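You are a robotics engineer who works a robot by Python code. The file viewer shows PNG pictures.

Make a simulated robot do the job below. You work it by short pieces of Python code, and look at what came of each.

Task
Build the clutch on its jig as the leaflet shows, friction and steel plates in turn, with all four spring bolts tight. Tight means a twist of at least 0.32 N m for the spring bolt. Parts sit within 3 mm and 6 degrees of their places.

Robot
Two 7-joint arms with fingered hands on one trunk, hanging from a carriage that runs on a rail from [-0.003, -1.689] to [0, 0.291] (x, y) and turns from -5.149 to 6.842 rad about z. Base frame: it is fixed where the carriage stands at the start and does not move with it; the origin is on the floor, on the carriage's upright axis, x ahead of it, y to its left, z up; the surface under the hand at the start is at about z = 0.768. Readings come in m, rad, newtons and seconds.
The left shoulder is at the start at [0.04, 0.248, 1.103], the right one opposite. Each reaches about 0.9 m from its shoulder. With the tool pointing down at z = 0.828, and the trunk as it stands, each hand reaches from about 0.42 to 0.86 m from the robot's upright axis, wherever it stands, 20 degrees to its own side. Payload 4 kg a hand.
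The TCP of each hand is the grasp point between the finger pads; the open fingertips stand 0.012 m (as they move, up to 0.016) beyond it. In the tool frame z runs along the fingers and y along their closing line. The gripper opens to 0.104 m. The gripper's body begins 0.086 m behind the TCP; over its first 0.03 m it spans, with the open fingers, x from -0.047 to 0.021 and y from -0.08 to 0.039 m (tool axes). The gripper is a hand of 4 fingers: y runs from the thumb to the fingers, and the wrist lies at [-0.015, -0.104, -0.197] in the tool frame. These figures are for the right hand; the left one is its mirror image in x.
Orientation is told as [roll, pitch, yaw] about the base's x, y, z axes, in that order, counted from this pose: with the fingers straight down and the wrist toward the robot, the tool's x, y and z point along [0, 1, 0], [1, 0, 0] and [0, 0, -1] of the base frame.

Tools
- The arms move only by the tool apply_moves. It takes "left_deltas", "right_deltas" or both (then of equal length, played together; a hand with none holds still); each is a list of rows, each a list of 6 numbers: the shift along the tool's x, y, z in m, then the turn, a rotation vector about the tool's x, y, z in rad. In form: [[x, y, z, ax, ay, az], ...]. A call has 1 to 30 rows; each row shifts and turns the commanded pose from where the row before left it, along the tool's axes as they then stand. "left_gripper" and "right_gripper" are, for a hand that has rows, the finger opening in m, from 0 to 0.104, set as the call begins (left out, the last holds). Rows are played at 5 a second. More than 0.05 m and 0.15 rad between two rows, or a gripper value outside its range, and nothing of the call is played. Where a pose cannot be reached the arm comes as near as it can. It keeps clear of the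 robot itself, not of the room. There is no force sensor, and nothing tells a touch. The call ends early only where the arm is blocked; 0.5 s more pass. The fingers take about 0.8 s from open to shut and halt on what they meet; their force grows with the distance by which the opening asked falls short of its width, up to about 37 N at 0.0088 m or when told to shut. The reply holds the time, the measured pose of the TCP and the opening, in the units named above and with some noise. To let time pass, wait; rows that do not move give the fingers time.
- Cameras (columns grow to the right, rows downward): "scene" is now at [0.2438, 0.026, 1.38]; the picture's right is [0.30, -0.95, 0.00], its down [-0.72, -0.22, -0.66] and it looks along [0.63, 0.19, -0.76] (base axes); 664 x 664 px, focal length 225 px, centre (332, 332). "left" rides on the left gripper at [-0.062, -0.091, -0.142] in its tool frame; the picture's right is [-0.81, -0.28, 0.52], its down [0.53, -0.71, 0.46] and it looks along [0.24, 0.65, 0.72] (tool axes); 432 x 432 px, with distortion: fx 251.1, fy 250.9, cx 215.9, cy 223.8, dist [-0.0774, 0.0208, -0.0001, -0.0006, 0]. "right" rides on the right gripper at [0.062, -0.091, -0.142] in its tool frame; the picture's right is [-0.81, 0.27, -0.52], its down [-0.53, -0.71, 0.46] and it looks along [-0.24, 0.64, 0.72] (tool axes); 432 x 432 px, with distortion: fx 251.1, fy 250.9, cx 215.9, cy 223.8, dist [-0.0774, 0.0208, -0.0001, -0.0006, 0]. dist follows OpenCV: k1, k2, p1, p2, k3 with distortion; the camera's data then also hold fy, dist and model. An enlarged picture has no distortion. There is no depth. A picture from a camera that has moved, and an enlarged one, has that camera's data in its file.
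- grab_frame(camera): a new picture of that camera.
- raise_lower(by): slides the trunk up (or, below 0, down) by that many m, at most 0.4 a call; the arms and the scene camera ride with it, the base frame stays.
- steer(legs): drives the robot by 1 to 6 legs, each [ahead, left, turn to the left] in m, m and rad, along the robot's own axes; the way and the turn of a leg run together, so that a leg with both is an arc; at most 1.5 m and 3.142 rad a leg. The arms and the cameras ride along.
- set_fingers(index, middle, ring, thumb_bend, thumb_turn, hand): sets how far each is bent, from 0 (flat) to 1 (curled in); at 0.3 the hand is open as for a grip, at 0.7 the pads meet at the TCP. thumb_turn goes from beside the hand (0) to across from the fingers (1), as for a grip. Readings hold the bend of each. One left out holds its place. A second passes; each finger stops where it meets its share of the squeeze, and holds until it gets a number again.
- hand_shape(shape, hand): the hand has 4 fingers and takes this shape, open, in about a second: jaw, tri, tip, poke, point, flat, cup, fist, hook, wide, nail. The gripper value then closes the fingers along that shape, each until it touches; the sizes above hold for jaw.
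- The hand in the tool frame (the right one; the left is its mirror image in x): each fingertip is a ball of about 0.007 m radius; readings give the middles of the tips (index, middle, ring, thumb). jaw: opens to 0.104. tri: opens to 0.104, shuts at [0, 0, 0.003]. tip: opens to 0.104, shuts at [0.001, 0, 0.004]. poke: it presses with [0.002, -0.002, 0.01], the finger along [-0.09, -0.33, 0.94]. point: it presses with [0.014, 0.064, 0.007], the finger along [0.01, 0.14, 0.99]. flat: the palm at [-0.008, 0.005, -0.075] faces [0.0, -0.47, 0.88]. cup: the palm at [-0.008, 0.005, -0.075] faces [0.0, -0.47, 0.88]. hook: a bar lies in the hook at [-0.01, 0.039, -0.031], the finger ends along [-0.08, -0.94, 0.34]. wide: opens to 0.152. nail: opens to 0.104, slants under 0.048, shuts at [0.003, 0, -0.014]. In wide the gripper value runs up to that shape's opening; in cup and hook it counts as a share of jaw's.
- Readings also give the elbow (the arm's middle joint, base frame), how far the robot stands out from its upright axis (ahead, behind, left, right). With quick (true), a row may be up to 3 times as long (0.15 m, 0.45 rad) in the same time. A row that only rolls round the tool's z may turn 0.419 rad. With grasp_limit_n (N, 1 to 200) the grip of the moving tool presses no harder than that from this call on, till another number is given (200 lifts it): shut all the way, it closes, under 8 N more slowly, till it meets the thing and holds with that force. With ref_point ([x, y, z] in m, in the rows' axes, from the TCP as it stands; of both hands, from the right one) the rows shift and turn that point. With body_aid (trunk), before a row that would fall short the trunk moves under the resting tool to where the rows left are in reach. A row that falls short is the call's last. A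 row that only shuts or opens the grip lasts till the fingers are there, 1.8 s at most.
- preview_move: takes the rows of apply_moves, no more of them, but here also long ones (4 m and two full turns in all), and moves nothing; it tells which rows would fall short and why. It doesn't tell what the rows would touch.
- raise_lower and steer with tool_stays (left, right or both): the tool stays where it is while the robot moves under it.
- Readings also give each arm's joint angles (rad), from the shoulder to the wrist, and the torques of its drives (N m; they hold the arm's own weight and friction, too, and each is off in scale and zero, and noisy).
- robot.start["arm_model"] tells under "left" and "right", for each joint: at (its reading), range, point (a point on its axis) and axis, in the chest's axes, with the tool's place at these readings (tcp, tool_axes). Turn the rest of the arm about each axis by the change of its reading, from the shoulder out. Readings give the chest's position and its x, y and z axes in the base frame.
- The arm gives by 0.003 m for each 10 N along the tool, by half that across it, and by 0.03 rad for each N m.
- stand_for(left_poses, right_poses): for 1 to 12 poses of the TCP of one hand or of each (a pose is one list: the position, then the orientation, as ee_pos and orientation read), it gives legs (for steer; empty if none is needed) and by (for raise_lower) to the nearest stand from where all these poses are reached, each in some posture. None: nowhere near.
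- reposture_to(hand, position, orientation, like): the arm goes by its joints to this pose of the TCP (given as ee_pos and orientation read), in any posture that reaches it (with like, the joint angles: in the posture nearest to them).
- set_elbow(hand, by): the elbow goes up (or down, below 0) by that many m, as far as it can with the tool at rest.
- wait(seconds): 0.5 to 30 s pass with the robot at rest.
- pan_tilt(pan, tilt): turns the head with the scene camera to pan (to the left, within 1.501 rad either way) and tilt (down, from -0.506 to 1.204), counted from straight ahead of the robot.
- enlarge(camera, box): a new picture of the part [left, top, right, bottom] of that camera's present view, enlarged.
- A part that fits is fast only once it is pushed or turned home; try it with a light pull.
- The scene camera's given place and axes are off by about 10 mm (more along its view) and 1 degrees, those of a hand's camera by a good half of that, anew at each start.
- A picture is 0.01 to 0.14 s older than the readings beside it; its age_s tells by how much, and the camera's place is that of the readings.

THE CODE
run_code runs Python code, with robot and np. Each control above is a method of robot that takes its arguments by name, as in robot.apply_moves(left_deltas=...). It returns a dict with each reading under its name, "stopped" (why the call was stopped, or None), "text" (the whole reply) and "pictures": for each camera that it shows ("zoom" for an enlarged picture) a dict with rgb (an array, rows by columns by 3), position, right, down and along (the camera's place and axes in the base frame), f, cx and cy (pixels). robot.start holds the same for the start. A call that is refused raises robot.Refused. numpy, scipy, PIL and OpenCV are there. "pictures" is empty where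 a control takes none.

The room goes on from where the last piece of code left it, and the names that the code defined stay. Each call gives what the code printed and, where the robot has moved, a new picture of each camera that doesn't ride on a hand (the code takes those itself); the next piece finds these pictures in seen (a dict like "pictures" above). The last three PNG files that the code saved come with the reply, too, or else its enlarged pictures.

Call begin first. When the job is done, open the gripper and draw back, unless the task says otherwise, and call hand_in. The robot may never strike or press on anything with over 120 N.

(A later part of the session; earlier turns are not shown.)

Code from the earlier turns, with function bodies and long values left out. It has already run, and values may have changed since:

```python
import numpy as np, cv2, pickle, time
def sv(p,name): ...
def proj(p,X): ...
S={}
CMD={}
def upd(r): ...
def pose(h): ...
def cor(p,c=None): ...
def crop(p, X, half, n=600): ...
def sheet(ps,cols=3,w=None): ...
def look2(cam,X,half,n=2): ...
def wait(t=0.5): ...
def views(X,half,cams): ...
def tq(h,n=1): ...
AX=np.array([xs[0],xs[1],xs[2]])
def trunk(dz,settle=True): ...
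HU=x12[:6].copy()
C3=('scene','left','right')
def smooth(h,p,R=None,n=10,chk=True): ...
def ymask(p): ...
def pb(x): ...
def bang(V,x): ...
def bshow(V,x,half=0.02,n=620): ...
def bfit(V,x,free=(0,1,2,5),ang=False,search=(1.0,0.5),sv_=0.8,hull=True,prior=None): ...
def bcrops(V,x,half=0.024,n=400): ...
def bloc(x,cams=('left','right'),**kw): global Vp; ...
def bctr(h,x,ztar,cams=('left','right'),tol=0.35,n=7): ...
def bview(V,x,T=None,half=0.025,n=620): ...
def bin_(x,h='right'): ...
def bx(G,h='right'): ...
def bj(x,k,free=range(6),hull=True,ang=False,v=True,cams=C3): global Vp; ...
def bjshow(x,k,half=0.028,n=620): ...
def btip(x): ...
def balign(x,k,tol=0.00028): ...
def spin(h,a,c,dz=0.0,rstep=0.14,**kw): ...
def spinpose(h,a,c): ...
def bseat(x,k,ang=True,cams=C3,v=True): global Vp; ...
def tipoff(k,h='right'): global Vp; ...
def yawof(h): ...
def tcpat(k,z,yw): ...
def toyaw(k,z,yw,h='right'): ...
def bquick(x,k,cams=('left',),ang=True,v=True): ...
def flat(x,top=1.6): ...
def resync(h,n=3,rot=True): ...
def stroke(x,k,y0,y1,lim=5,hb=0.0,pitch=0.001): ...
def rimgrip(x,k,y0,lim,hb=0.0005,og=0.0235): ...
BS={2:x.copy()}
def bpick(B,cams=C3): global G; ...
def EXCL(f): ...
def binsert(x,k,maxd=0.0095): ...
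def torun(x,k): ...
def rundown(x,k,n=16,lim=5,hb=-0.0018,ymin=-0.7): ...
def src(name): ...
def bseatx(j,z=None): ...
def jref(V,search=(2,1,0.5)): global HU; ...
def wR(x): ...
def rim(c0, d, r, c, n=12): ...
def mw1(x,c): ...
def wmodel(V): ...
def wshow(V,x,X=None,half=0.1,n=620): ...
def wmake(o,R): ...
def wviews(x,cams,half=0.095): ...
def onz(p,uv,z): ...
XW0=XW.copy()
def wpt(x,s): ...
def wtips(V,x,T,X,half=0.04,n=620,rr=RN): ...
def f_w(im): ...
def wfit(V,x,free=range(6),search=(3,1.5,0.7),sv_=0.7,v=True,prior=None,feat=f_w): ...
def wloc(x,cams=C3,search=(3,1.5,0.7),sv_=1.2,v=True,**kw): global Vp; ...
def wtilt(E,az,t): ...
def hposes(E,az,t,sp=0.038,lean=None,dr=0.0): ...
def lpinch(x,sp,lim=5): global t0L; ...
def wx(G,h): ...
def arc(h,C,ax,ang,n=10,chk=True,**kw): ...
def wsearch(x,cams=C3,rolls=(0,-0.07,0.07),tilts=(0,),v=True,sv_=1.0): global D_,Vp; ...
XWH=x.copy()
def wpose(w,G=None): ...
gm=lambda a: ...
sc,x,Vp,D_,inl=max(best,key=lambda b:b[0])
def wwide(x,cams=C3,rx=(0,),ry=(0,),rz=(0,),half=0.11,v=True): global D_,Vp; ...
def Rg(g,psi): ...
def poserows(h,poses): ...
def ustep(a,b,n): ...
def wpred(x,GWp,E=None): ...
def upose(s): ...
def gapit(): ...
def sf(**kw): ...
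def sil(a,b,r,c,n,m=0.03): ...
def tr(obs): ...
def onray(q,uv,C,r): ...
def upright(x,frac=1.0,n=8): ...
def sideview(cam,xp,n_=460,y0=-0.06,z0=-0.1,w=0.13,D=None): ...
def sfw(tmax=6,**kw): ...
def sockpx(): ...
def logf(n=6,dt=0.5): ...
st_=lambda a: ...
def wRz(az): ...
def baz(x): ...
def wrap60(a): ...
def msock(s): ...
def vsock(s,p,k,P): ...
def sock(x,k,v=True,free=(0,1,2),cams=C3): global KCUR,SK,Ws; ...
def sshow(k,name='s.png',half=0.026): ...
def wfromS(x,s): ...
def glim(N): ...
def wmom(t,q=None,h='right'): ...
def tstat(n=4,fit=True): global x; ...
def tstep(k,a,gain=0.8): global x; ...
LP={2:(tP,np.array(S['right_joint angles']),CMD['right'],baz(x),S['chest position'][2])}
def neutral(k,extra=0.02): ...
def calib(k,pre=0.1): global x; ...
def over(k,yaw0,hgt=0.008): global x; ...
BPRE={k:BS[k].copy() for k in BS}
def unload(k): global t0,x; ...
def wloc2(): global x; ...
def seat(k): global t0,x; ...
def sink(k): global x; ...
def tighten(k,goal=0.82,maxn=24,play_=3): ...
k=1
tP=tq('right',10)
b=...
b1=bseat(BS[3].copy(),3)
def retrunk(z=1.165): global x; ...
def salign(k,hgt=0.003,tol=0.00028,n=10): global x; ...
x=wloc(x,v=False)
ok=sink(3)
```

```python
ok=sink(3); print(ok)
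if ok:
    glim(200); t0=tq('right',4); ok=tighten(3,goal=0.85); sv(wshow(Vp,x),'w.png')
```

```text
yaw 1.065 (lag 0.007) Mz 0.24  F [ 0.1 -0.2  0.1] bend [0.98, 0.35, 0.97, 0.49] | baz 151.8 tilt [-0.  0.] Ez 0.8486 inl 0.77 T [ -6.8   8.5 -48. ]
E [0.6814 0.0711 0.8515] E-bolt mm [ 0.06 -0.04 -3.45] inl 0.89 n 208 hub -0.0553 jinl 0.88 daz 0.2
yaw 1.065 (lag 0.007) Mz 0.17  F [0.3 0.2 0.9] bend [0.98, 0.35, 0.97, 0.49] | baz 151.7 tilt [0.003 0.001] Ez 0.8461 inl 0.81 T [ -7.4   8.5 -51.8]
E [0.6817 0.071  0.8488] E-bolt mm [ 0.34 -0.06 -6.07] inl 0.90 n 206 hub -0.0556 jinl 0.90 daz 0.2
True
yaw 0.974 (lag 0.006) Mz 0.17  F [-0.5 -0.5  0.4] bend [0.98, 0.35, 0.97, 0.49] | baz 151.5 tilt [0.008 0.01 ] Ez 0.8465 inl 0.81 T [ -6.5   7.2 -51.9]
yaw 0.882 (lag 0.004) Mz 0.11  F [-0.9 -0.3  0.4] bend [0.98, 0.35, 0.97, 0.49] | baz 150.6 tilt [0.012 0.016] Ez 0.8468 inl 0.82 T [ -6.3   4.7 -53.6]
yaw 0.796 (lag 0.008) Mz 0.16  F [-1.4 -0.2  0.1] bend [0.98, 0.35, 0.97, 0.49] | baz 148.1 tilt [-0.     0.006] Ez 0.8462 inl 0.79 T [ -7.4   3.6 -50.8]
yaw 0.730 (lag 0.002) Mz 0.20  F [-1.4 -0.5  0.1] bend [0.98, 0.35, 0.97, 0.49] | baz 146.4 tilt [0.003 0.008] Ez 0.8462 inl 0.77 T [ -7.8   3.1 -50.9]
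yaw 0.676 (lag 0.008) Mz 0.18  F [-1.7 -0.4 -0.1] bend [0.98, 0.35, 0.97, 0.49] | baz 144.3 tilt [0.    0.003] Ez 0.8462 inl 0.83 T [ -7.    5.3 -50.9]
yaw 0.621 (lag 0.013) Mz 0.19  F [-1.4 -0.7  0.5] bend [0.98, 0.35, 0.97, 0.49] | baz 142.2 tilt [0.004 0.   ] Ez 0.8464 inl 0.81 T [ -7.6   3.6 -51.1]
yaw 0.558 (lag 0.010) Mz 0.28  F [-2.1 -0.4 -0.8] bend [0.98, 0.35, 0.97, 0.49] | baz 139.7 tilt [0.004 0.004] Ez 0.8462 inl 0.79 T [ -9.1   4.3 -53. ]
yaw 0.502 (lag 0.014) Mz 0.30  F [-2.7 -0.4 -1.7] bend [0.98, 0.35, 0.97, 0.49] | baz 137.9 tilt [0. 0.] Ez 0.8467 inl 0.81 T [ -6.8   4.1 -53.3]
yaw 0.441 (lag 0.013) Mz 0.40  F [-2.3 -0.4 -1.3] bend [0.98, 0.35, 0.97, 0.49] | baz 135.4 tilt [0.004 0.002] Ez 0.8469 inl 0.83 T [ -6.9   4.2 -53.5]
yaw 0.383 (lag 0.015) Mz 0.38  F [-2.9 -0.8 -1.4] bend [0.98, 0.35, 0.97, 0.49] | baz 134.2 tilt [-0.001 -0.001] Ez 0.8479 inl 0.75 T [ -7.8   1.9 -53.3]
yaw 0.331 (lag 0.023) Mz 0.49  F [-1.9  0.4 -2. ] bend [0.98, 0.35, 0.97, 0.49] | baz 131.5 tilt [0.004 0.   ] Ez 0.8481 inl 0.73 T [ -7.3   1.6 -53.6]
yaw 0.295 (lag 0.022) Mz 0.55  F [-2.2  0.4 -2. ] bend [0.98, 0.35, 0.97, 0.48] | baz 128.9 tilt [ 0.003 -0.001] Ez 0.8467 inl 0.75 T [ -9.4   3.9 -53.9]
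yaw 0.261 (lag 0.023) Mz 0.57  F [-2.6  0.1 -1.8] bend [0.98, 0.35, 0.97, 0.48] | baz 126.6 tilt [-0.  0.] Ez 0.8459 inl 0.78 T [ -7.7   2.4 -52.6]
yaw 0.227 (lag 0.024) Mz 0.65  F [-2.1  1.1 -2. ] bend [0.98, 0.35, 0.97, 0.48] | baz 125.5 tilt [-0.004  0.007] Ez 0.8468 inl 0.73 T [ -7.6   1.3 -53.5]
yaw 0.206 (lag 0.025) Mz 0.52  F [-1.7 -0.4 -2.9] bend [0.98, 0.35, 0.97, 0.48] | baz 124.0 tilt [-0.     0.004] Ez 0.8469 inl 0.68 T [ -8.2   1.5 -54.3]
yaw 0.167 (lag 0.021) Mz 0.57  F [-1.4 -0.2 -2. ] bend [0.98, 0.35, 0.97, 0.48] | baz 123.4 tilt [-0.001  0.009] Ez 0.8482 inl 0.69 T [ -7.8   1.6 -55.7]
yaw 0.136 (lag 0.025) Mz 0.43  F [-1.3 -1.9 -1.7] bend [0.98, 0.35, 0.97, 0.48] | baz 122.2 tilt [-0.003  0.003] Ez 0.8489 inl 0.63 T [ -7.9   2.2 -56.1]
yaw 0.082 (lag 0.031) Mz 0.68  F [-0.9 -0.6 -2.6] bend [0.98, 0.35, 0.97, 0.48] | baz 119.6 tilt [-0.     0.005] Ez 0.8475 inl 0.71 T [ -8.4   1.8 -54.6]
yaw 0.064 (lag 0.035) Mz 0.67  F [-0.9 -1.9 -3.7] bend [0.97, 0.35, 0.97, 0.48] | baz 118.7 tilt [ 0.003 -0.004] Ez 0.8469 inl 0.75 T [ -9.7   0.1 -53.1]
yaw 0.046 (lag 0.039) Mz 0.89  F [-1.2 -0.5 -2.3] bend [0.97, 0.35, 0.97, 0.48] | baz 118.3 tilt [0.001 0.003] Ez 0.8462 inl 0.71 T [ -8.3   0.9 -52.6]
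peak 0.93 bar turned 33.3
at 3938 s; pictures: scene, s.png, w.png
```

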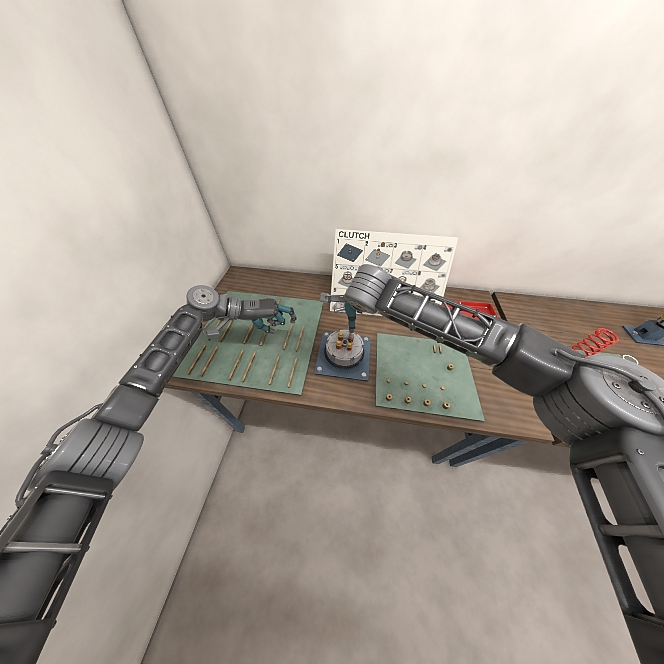

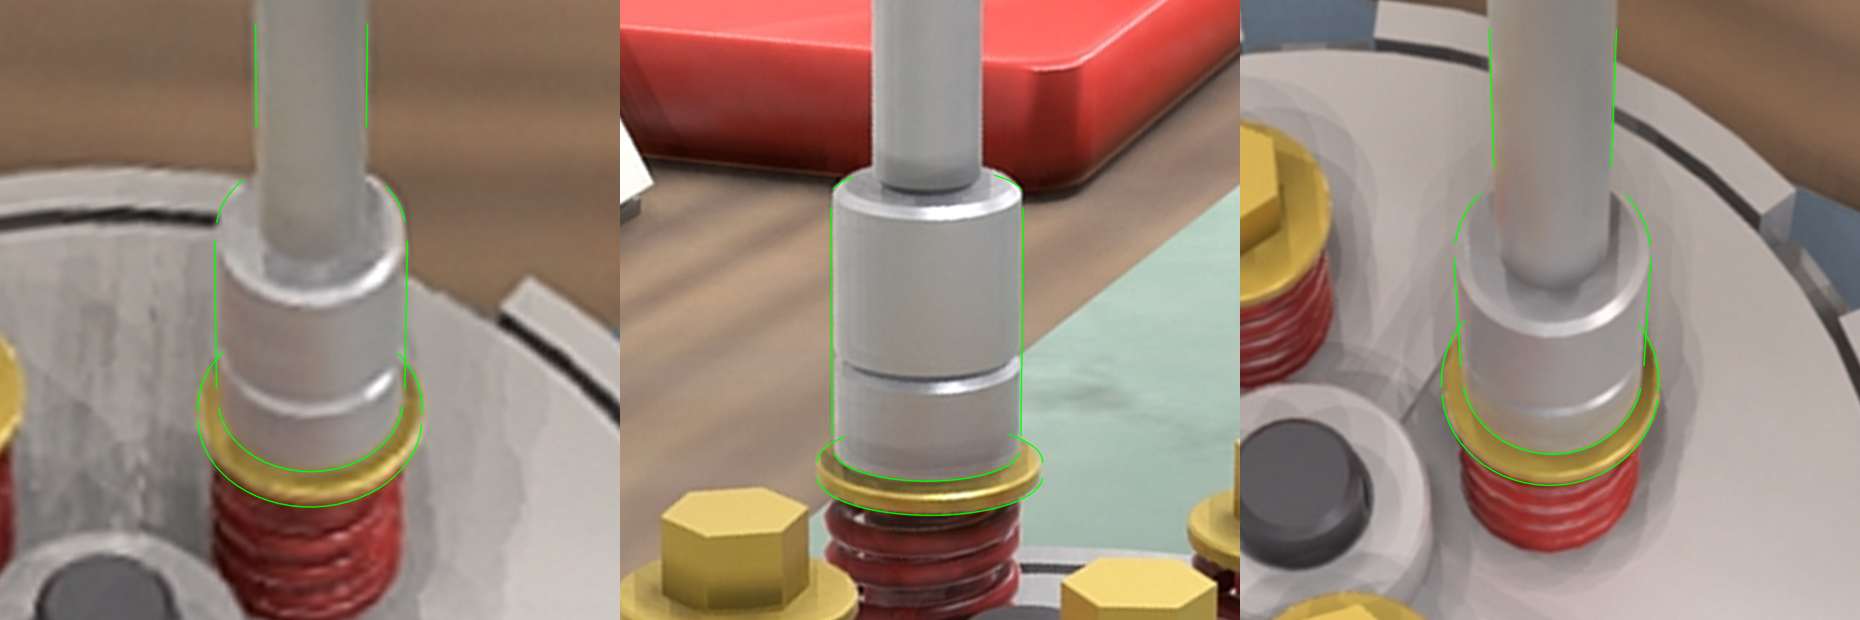

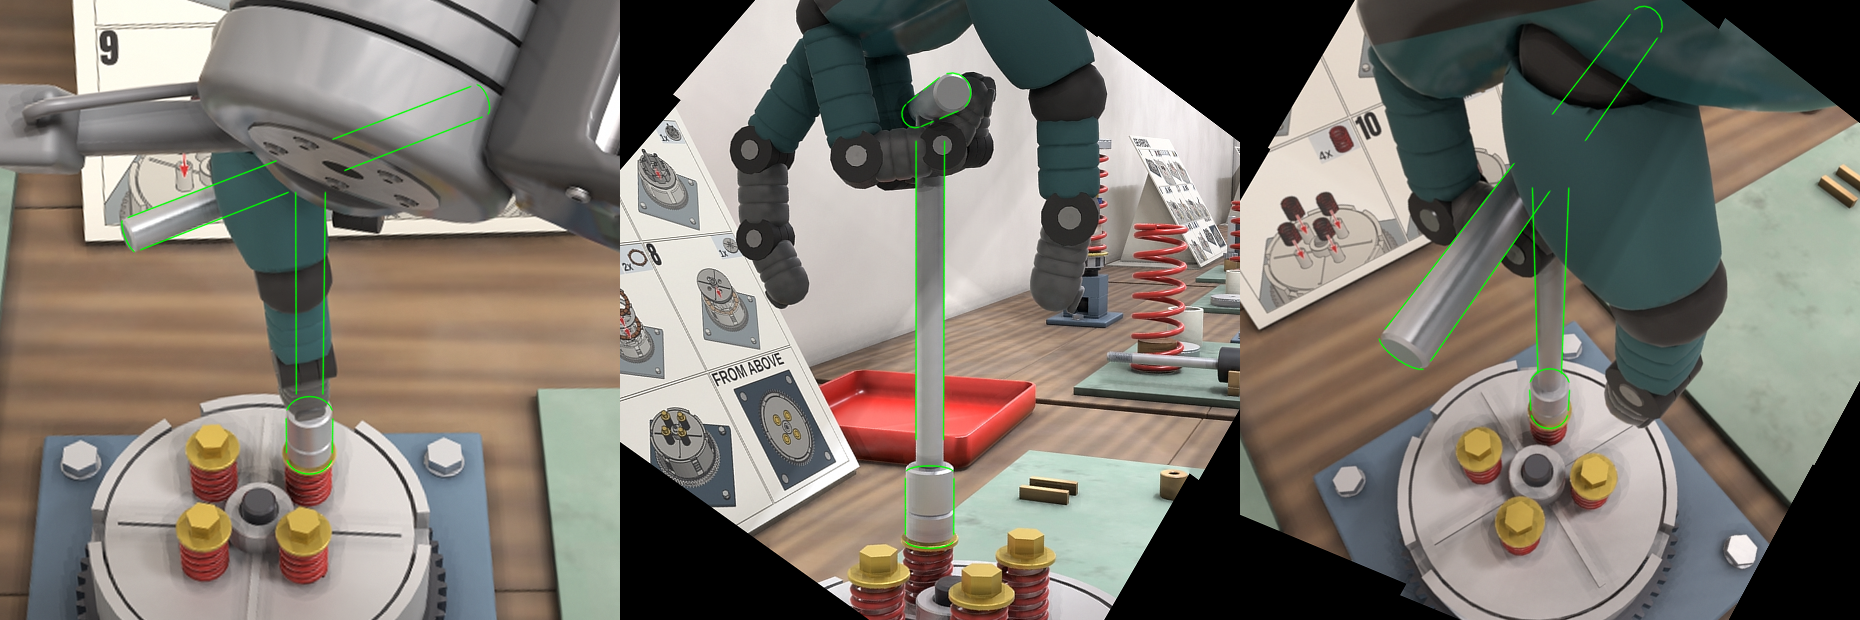

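```python
ok=unload(3); print(ok)
if ok:
    calib(3); x=wloc(x); KCUR=3; b=BS[3].copy(); b[5]-=np.radians(29); b=bseat(b,3); print('turned deg %.1f top %.4f'%(np.degrees(b[5]-BPRE[3][5]),b[2])); sv(bjshow(b,3),'b.png')
    BS[3]=b.copy(); KCUR=2; b1=bseat(BS[2].copy(),2); print(np.degrees(b1[5]-BS[2][5])); BS[2][5]=(BS[2][5]+b1[5])/2; KCUR=None
    x=wloc(x,v=False); retrunk(); over(2,0.25,hgt=0.005); wait(3); e=salign(2); sshow(2)
else: sv(wshow(Vp,x),'w.png')
```

```text
yaw 0.105 (lag 0.018) Mz 0.35  F [-1.6 -2.1 -2. ] bend [0.97, 0.35, 0.97, 0.48] | baz 119.2 tilt [ 0.001 -0.003] Ez 0.8470 inl 0.68 T [ -8.1   1.9 -52.8]
yaw 0.180 (lag 0.013) Mz 0.09  F [-2.5 -2.  -1.4] bend [0.98, 0.35, 0.97, 0.48] | baz 119.9 tilt [ 0.    -0.009] Ez 0.8463 inl 0.81 T [ -7.9   3.9 -51.9]
neutral turn 0.349 shift [-8.9 -7.9  0. ]
yaw 0.520 (lag 0.003) Mz 0.04  F [-1.8 -1.   0.7] bend [0.98, 0.35, 0.97, 0.48] | baz 121.8 tilt [0.007 0.002] Ez 0.8465 inl 0.77 T [ -7.5   9.  -51.5]
yaw 0.517 (lag 0.000) Mz 0.02  F [-0.1  0.2  0. ] bend [0.98, 0.35, 0.97, 0.48] | baz 121.9 tilt [0.008 0.003] Ez 0.8465 inl 0.78 T [ -7.4   9.  -51.5]
yaw 0.519 (lag 0.002) Mz -0.05  F [-0.8 -0.5 -1.8] bend [0.98, 0.35, 0.97, 0.48] | baz 121.8 tilt [0.014 0.003] Ez 0.8505 inl 0.81 T [ -9.   10.  -48.6]
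yaw 0.517 (lag 0.000) Mz -0.03  F [-0.8 -0.3 -1.2] bend [0.98, 0.35, 0.97, 0.48] | baz 120.4 tilt [-0.007 -0.011] Ez 0.8595 inl 0.79 T [ -8.    8.8 -48.9]
T [0.6816 0.0708 1.0164] shaft [-0.018 -0.017 -1.   ] bar [-0.505  0.863 -0.006] inl 0.78 n 436
True
dq [-0.025 -0.009  0.018 -0.006 -0.031 -0.025  0.026] dz 0.030 dt [ 0.65  0.16  1.25 -0.66  0.1  -0.27  0.93]
F [ 0.55 -0.26 -1.59] M at T [-0.25 -0.05  0.91] wrist-only 0.97
T [0.6887 0.0731 1.0151] shaft [-0.011 -0.006 -1.   ] bar [-0.017  1.    -0.006] inl 0.80 n 376
top 0.85479 gap to post mm 0.80 ang -26.108 inl 0.89 n 314 ref 0.91 hub -0.057
turned deg -26.8 top 0.8548
top 0.85489 gap to post mm 0.91 ang -46.359 inl 0.91 n 317 ref 0.91 hub -0.058
-0.08542783224684168
chest 1.187
T [0.6472 0.0726 1.0164] shaft [ 0.003 -0.001 -1.   ] bar [-0.234  0.972 -0.002] inl 0.78 n 389
yaw 0.238 daz -0.3 {'table': 162, 'jig': 122, 'posts': 84, 'leaf': 264, 'hand': 157}
T [0.6476 0.0733 1.0012] shaft [-0.008  0.    -1.   ] bar [-0.246  0.969  0.002] inl 0.84 n 364
daz 0.4
E [0.6446 0.0732 0.862 ] E-bolt mm [-2.83  0.25  7.11] inl 0.86 n 190 hub -0.0569 jinl 0.85 daz 0.4
E [0.6479 0.0729 0.8574] E-bolt mm [ 0.5  -0.08  2.47] inl 0.89 n 190 hub -0.0575 jinl 0.85 daz 0.4
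E [0.6475 0.073  0.8581] E-bolt mm [0.12 0.03 3.17] inl 0.80 n 199 hub -0.0571 jinl 0.85 daz 0.4
at 3993 s; pictures: scene, b.png, s.png
```

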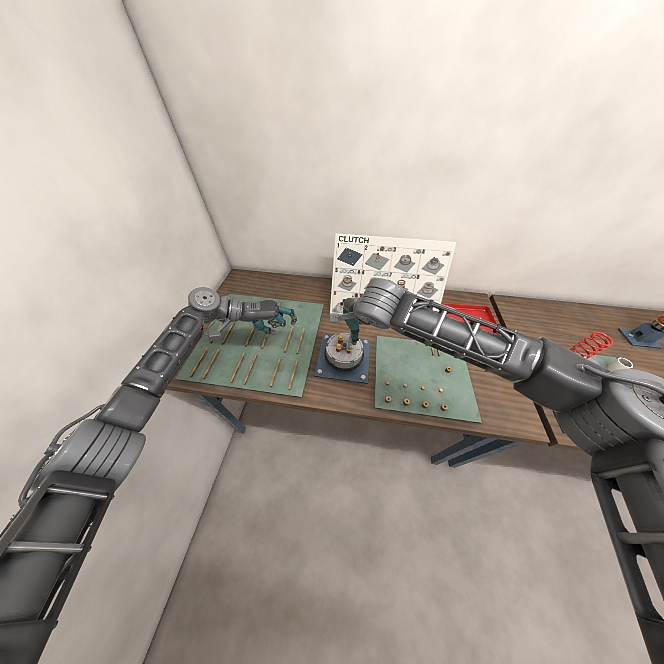

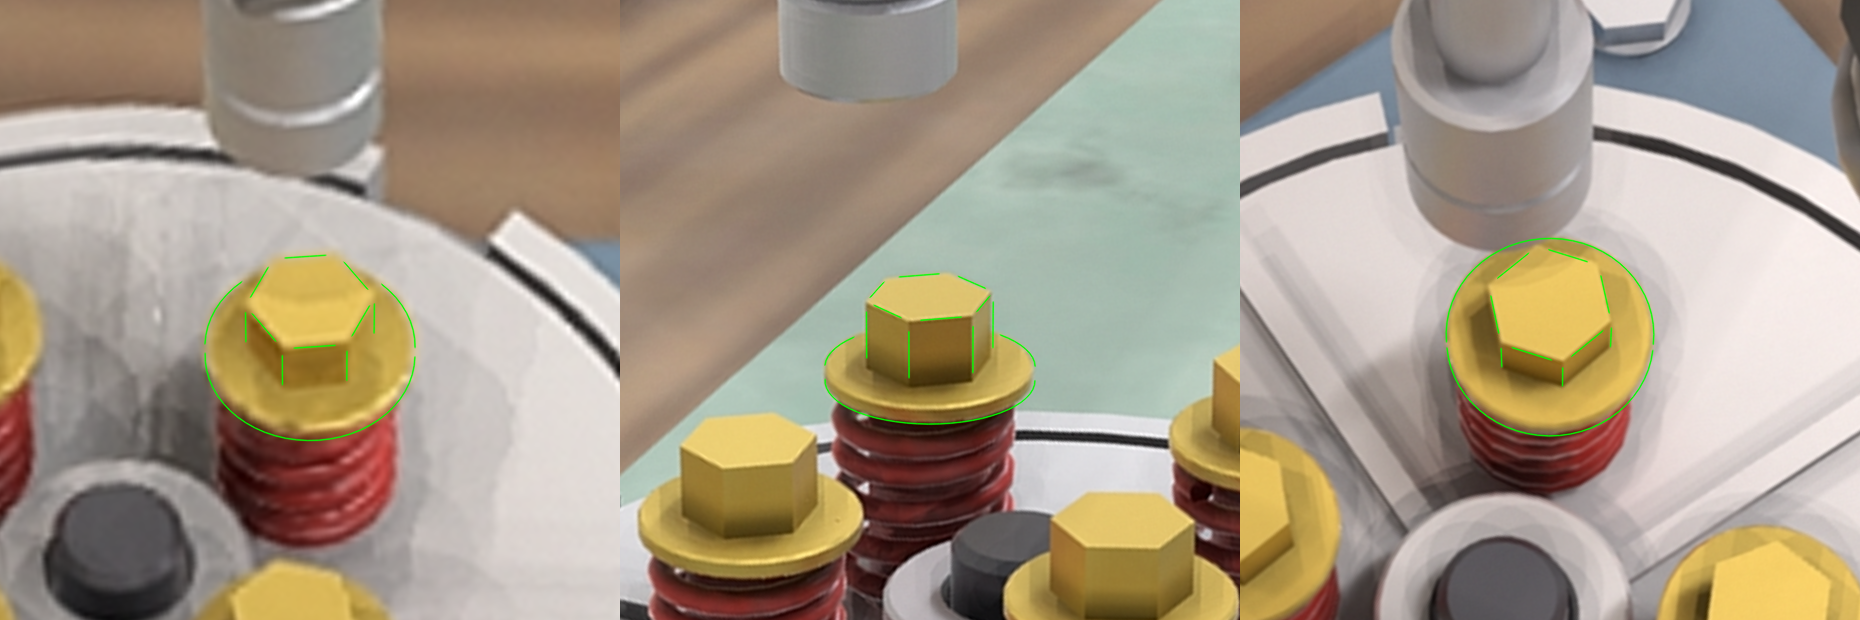

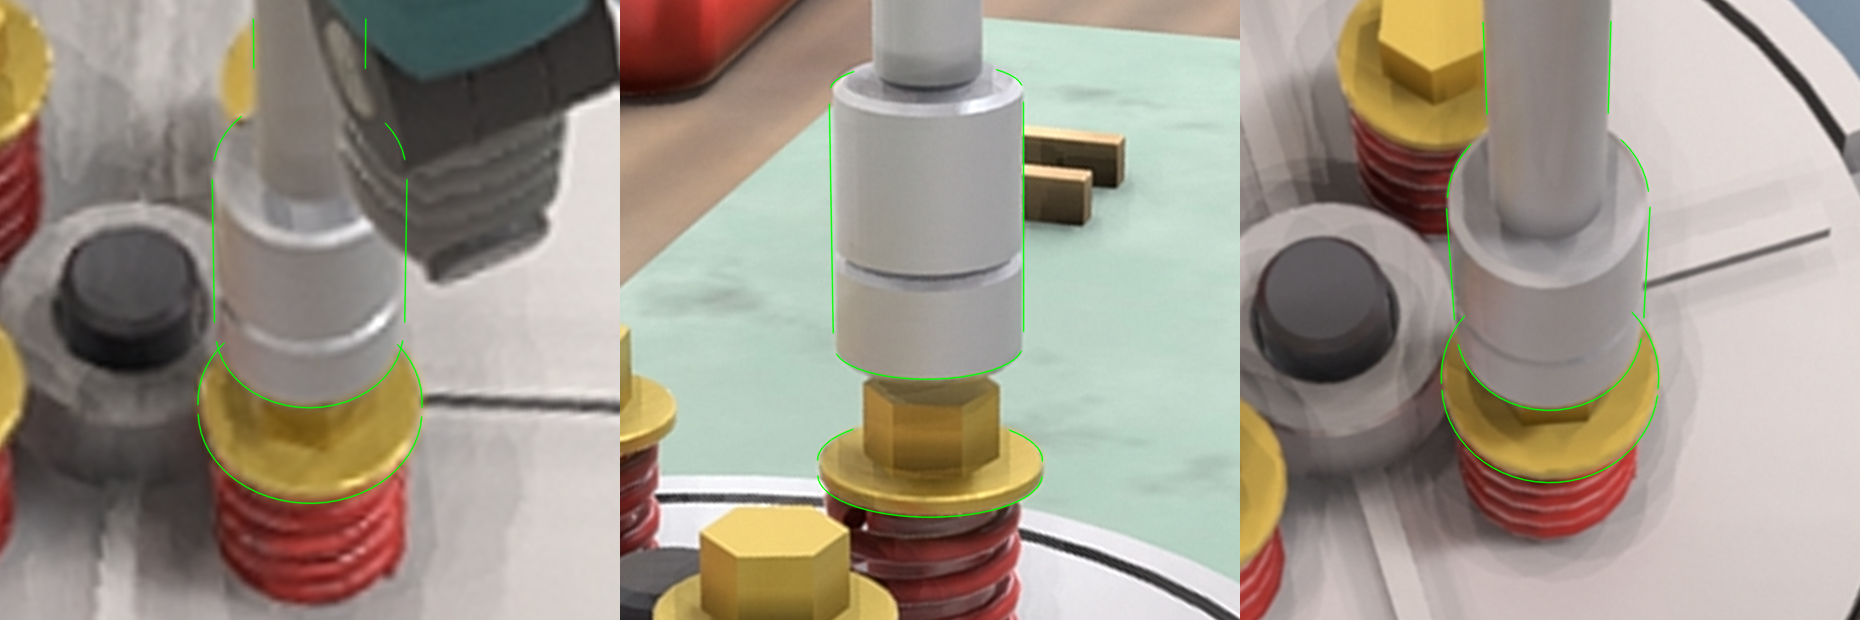

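```python
t0=tq('right',4); ok=sink(2); print(ok)
if ok:
    glim(200); t0=tq('right',4); ok=tighten(2,goal=0.85); sv(wshow(Vp,x),'w.png')
```

```text
yaw 0.247 (lag 0.004) Mz -0.07  F [-0.1 -0.3 -0.1] bend [0.98, 0.35, 0.97, 0.48] | baz 104.4 tilt [-0.006 -0.004] Ez 0.8513 inl 0.76 T [ -7.7   9.9 -50.3]
E [0.6475 0.073  0.8524] E-bolt mm [-0.    0.01 -2.51] inl 0.88 n 196 hub -0.0546 jinl 0.84 daz 0.5
yaw 0.246 (lag 0.003) Mz -0.03  F [-0.3 -0.3  1.8] bend [0.98, 0.35, 0.98, 0.48] | baz 104.0 tilt [0.001 0.002] Ez 0.8478 inl 0.80 T [ -6.9   8.1 -53.7]
E [0.6474 0.073  0.8487] E-bolt mm [ 0.04 -0.03 -6.17] inl 0.88 n 205 hub -0.0580 jinl 0.83 daz 0.3
True
yaw 0.158 (lag 0.005) Mz -0.02  F [ 0.2  0.4 -0. ] bend [0.98, 0.35, 0.98, 0.48] | baz 104.1 tilt [ 0.008 -0.002] Ez 0.8470 inl 0.76 T [ -7.7   6.8 -52.2]
yaw 0.064 (lag 0.001) Mz 0.00  F [ 0.5  0.8 -0.1] bend [0.98, 0.35, 0.98, 0.48] | baz 102.9 tilt [ 0.014 -0.001] Ez 0.8473 inl 0.76 T [ -6.8   6.7 -52.1]
yaw -0.019 (lag 0.008) Mz 0.01  F [ 0.5  0.9 -0.1] bend [0.98, 0.35, 0.98, 0.48] | baz 100.2 tilt [0.001 0.003] Ez 0.8471 inl 0.73 T [ -6.5   3.2 -52.6]
yaw -0.086 (lag 0.001) Mz 0.14  F [ 1.   1.1 -0.5] bend [0.98, 0.35, 0.97, 0.49] | baz 99.9 tilt [-0.001  0.012] Ez 0.8467 inl 0.72 T [ -6.7   2.6 -52.5]
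yaw -0.135 (lag 0.012) Mz 0.19  F [ 1.6  0.3 -1.2] bend [0.97, 0.35, 0.97, 0.49] | baz 99.2 tilt [0.    0.004] Ez 0.8469 inl 0.68 T [ -7.9   3.8 -52.1]
yaw -0.193 (lag 0.014) Mz 0.49  F [ 2.1  0.5 -0.8] bend [0.98, 0.35, 0.97, 0.49] | baz 98.6 tilt [0.006 0.004] Ez 0.8461 inl 0.70 T [ -8.2   2.5 -51.7]
yaw -0.220 (lag 0.022) Mz 0.43  F [ 2.  -0.2 -2.4] bend [0.97, 0.35, 0.97, 0.49] | baz 98.1 tilt [ 0.005 -0.004] Ez 0.8459 inl 0.73 T [ -8.5   2.4 -52.1]
yaw -0.283 (lag 0.019) Mz 0.67  F [ 2.9  1.2 -3.4] bend [0.97, 0.35, 0.97, 0.49] | baz 97.2 tilt [ 0.006 -0.001] Ez 0.8453 inl 0.74 T [ -8.5   1.  -51.8]
yaw -0.300 (lag 0.024) Mz 0.70  F [ 2.5  1.4 -3.3] bend [0.97, 0.35, 0.97, 0.49] | baz 94.8 tilt [ 0.005 -0.001] Ez 0.8445 inl 0.75 T [ -8.7   0.8 -51.3]
yaw -0.324 (lag 0.022) Mz 0.65  F [ 2.2  1.2 -3. ] bend [0.97, 0.35, 0.97, 0.49] | baz 93.4 tilt [-0.001  0.002] Ez 0.8457 inl 0.72 T [ -9.    1.3 -52.4]
yaw -0.346 (lag 0.022) Mz 0.59  F [ 2.1  0.4 -2.9] bend [0.97, 0.35, 0.97, 0.49] | baz 92.0 tilt [-0.003  0.001] Ez 0.8463 inl 0.68 T [ -9.5   1.2 -53. ]
yaw -0.378 (lag 0.025) Mz 0.75  F [ 2.4  1.3 -3.7] bend [0.97, 0.35, 0.97, 0.49] | baz 91.1 tilt [ 0.    -0.001] Ez 0.8472 inl 0.75 T [ -8.4   1.3 -52.4]
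yaw -0.396 (lag 0.029) Mz 1.00  F [ 3.4  1.7 -3.6] bend [0.97, 0.35, 0.97, 0.48] | baz 90.8 tilt [ 0.005 -0.002] Ez 0.8477 inl 0.84 T [ -7.6   2.5 -53.1]
peak 0.99 bar turned 13.0
at 4041 s; pictures: scene, s.png, w.png
```

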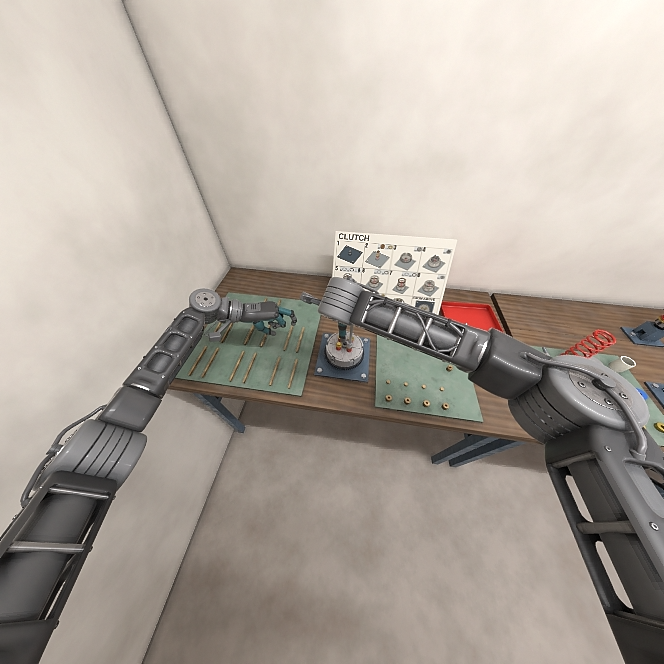

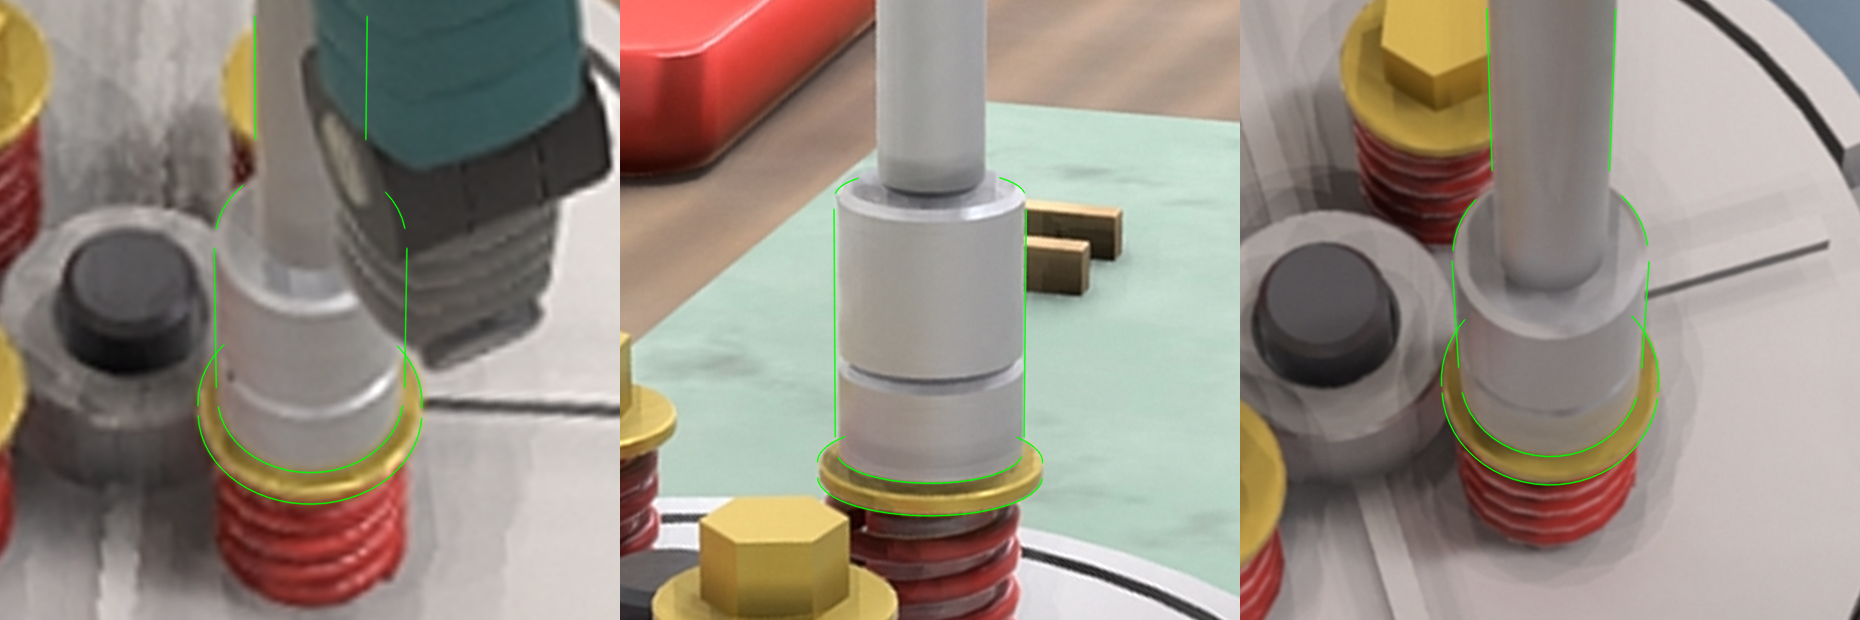

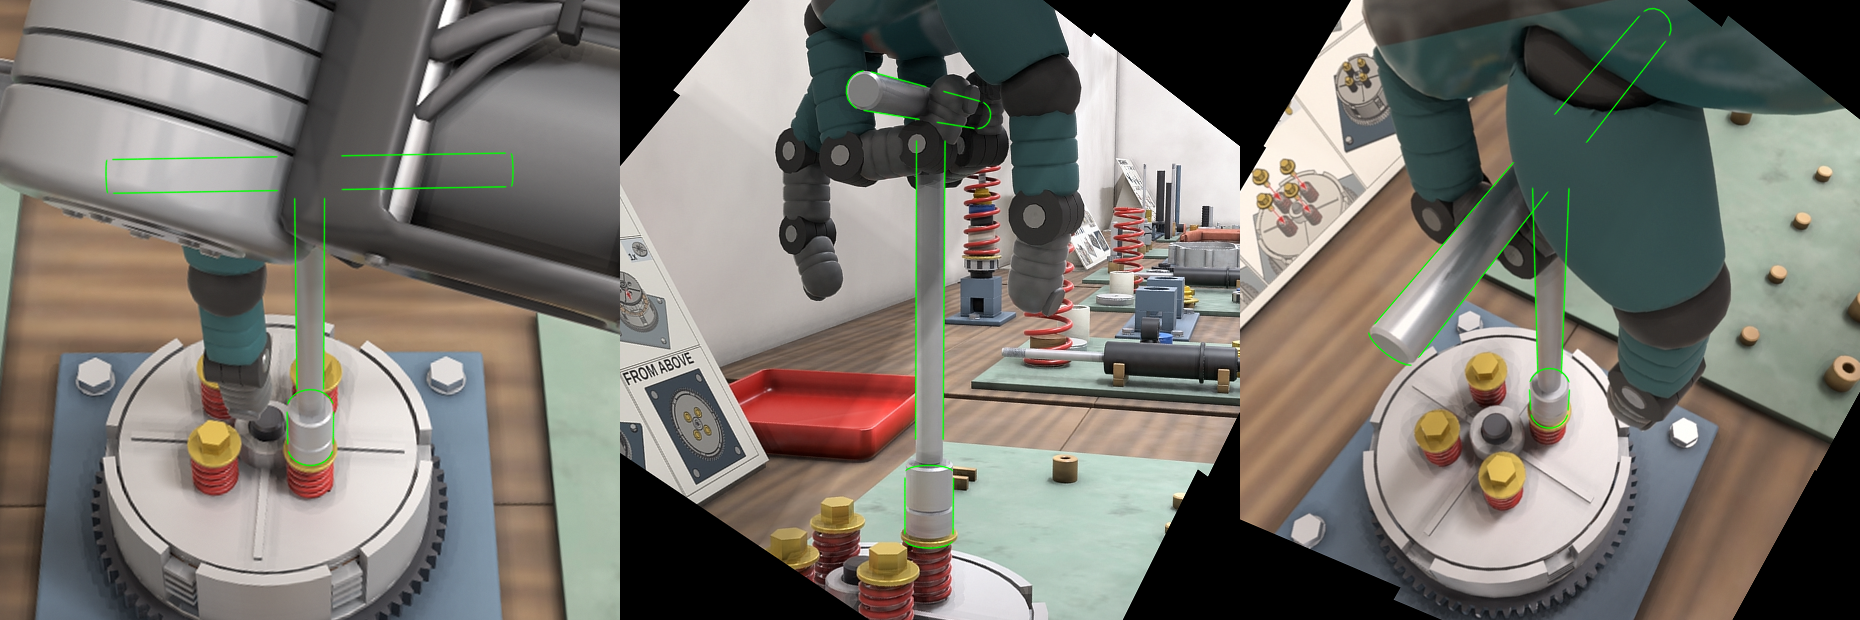

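```python
ok=unload(2); print(ok)
if ok:
    calib(2); x=wloc(x); KCUR=2; b=BS[2].copy(); b[5]-=np.radians(8); b=bseat(b,2); print('turned deg %.1f top %.4f'%(np.degrees(b[5]-BPRE[2][5]),b[2])); BS[2]=b.copy()
    smooth('right',CMD['right'][0]+[0,-0.03,0.04],None,n=10); x[:3]+=[0,-0.03,0.04]; wait(1.0)
    for k in range(4):
        KCUR=k; b=bseat(BS[k].copy(),k); print(k,'change since tightened %.1f deg, total %.1f'%(np.degrees(b[5]-BS[k][5]),np.degrees(b[5]-BPRE[k][5])))
    KCUR=None; V=views([AX[0],AX[1],0.82],0.085,C3); sv(sheet([crop(p,[AX[0],AX[1],0.82],0.085,620) for p in V],3),'c.png')
else: sv(wshow(Vp,x),'w.png')
```

```text
yaw -0.330 (lag 0.015) Mz 0.53  F [ 1.8  0.9 -2.5] bend [0.97, 0.35, 0.97, 0.48] | baz 91.4 tilt [ 0.003 -0.005] Ez 0.8477 inl 0.82 T [ -6.6   2.4 -53.2]
yaw -0.258 (lag 0.007) Mz 0.24  F [ 0.9  1.1 -2.3] bend [0.97, 0.35, 0.98, 0.48] | baz 92.2 tilt [-0.004 -0.008] Ez 0.8473 inl 0.81 T [ -6.1   3.6 -52.7]
yaw -0.184 (lag 0.001) Mz 0.09  F [ 0.7  0.1 -1.2] bend [0.97, 0.35, 0.97, 0.48] | baz 93.1 tilt [-0.008 -0.005] Ez 0.8477 inl 0.75 T [ -6.1   3.9 -53.7]
neutral turn 0.235 shift [-9.3 -2.7  0. ]
yaw 0.054 (lag 0.005) Mz 0.03  F [ 0.4 -0.6  0.1] bend [0.97, 0.35, 0.98, 0.48] | baz 93.8 tilt [0.006 0.004] Ez 0.8480 inl 0.72 T [ -5.5   9.2 -53.3]
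yaw 0.054 (lag 0.005) Mz 0.01  F [-0.1  0.1  0.1] bend [0.97, 0.35, 0.98, 0.48] | baz 93.9 tilt [0.003 0.005] Ez 0.8467 inl 0.70 T [ -5.9   7.7 -51.9]
yaw 0.054 (lag 0.005) Mz -0.04  F [-0.1 -0.1 -1.6] bend [0.97, 0.35, 0.97, 0.48] | baz 93.4 tilt [ 0.008 -0.006] Ez 0.8505 inl 0.76 T [ -5.6   9.8 -48.9]
yaw 0.054 (lag 0.005) Mz -0.03  F [-0.3  0.1 -1.3] bend [0.97, 0.35, 0.97, 0.48] | baz 93.1 tilt [-0.014 -0.01 ] Ez 0.8591 inl 0.80 T [ -5.7   8.8 -49.1]
T [0.6475 0.0733 1.016 ] shaft [-0.001 -0.009 -1.   ] bar [-0.051  0.999 -0.009] inl 0.79 n 346
True
dq [ 0.007 -0.007 -0.009 -0.007  0.001 -0.007  0.028] dz 0.030 dt [ 0.59  0.22  1.03 -0.3   0.02 -0.53  0.74]
F [ 2.    0.69 -1.92] M at T [-0.19  0.08  0.73] wrist-only 0.92
T [0.6551 0.0732 1.0149] shaft [-0.005 -0.005 -1.   ] bar [ 0.416  0.909 -0.007] inl 0.82 n 408
top 0.85489 gap to post mm 0.91 ang -46.483 inl 0.90 n 305 ref 0.92 hub -0.057
turned deg -25.7 top 0.8549
top 0.85488 gap to post mm 0.90 ang -29.257 inl 0.87 n 310 ref 0.93 hub -0.053
0 change since tightened 1.5 deg, total -24.7
top 0.85486 gap to post mm 0.88 ang -27.427 inl 0.87 n 316 ref 0.91 hub -0.051
1 change since tightened 1.5 deg, total -28.4
top 0.85484 gap to post mm 0.86 ang -46.480 inl 0.88 n 313 ref 0.91 hub -0.055
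2 change since tightened 0.2 deg, total -25.5
top 0.85475 gap to post mm 0.76 ang -26.098 inl 0.87 n 319 ref 0.91 hub -0.054
3 change since tightened 0.6 deg, total -26.3
at 4076 s; pictures: scene, c.png
```

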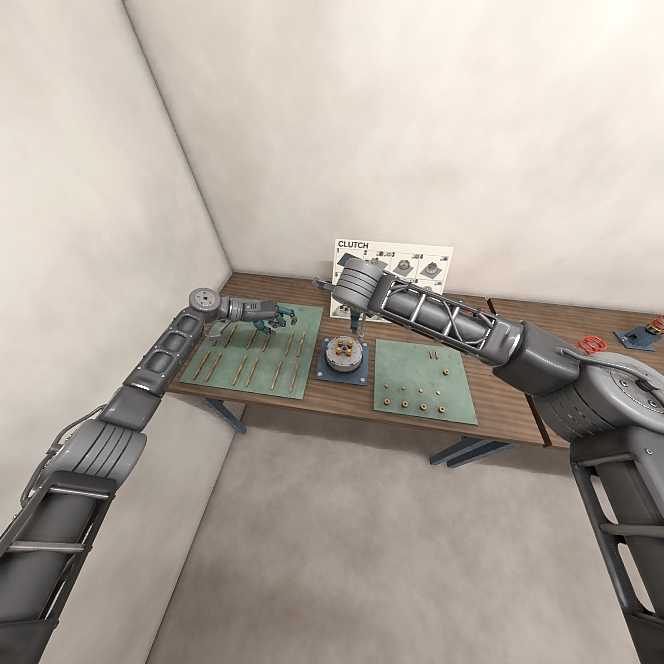

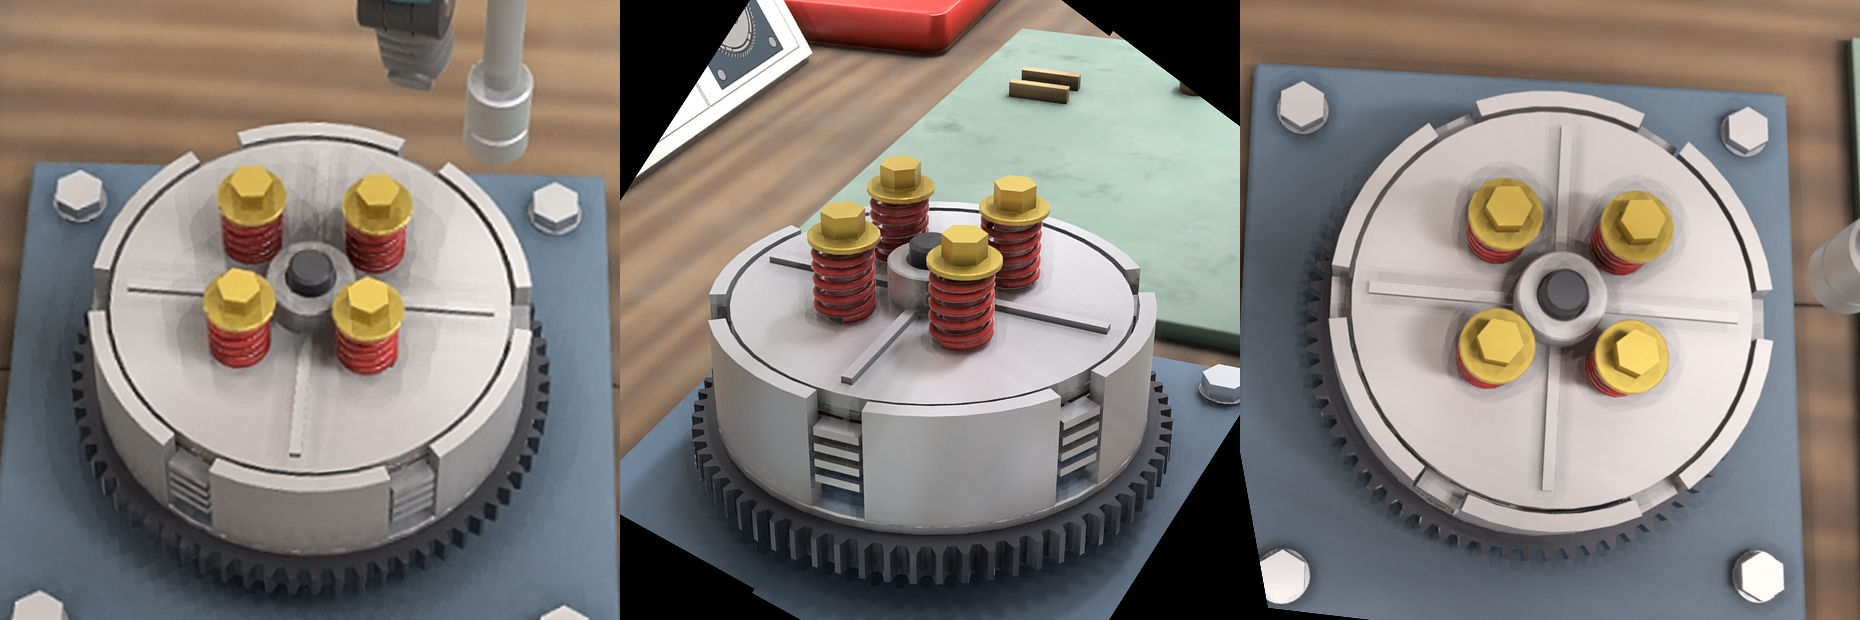

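```python
print('XW0',XW0[:3].round(4),'bar',wR(XW0)[:,0].round(3),'shaft',wR(XW0)[:,2].round(3)); print('XWH',XWH[:3].round(4),wR(XWH)[:,0].round(3),wR(XWH)[:,2].round(3)); print('now',wR(x)[:,0].round(3))
def rect(h,cam,xp,y0=-0.08,z0=-0.13,w=0.2,n=500,grid=True):
    p0,R=pose(h); X=p0+R@np.array([xp,y0+w/2,z0+w/2]); S['time_s']+=1e-4; p=cor(look2(cam,X,w*0.6))
    g=np.arange(n)*w/n; Y,Z=np.meshgrid(y0+g,z0+g); P=p0+np.c_[np.full(Y.size,xp),Y.ravel(),Z.ravel()]@R.T
    uv=proj(p,P).reshape(n,n,2).astype(np.float32); im=cv2.remap(p['rgb'],uv[...,0],uv[...,1],cv2.INTER_LINEAR).copy()
    if grid:
        for v in np.arange(-0.2,0.2,0.02):
            i=int(round((v-y0)/w*n)); j=int(round((v-z0)/w*n)); c=(255,0,0) if abs(v)<1e-6 else (255,255,0)
            for u in np.arange(-0.2,0.2,0.02): cv2.circle(im,(i,int(round((u-z0)/w*n))),2 if abs(v)<1e-6 or abs(u)<1e-6 else 1,(255,0,0) if abs(v)<1e-6 or abs(u)<1e-6 else c,-1)
    for t in np.array(S[h+'_fingertips']): cv2.circle(im,(int((t[1]-y0)/w*n),int((t[2]-z0)/w*n)),3,(0,255,0),-1)
    return im
def sfl(**kw):
    upd(robot.set_fingers(hand='left',**kw)); b0=np.array(S['left_bend'])
    for i in range(8):
        wait(1.0); b=np.array(S['left_bend'])
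        if np.abs(b-b0).max()<0.011: break
        b0=b
    print(S['left_bend'],(np.array(S['left_fingertips'])*1000).round(0).tolist())
smooth('left',CMD['left'][0]+[-0.03,0.0,0.04],None,n=8)
ims=[]; LF=[]
for kw in [dict(middle=0.0,thumb_bend=0.3),dict(thumb_turn=0.5),dict(thumb_turn=0.0),dict(thumb_bend=0.0),dict(thumb_bend=0.6),dict(thumb_bend=1.0)]:
    sfl(**kw); ims.append(rect('left','scene',-0.008)); LF.append((S['left_bend'],S['left_fingertips']))
sv(sheet(ims,3),'f.png')
```

```text
XW0 [ 0.64   -0.4179  0.7615] bar [-0.024  1.     0.001] shaft [0.999 0.024 0.024]
XWH [ 0.5816 -0.4221  0.8312] [-0.31   0.951 -0.014] [ 0.882  0.282 -0.378]
now [ 0.416  0.909 -0.007]
[1.0, 0.0, 1.0, 0.33, 1.0] [[-6.0, -5.0, -57.0], [12.0, 106.0, -19.0], [24.0, -9.0, -63.0], [14.0, -58.0, 1.0]]
[1.0, 0.0, 1.0, 0.3, 0.51] [[-6.0, -5.0, -57.0], [12.0, 106.0, -19.0], [24.0, -9.0, -63.0], [-70.0, -55.0, -21.0]]
[1.0, 0.0, 1.0, 0.3, 0.01] [[-6.0, -5.0, -57.0], [12.0, 106.0, -19.0], [24.0, -9.0, -63.0], [-108.0, -29.0, -80.0]]
[1.0, 0.0, 1.0, 0.0, 0.02] [[-6.0, -5.0, -57.0], [12.0, 106.0, -19.0], [24.0, -9.0, -63.0], [-108.0, -46.0, -90.0]]
[1.0, 0.0, 1.0, 0.54, 0.05] [[-6.0, -5.0, -57.0], [12.0, 106.0, -19.0], [24.0, -9.0, -63.0], [-95.0, 4.0, -65.0]]
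[1.0, 0.0, 1.0, 1.0, 0.09] [[-6.0, -5.0, -57.0], [12.0, 106.0, -19.0], [24.0, -9.0, -63.0], [-40.0, 44.0, -54.0]]
at 4095 s; pictures: scene, f.png
```

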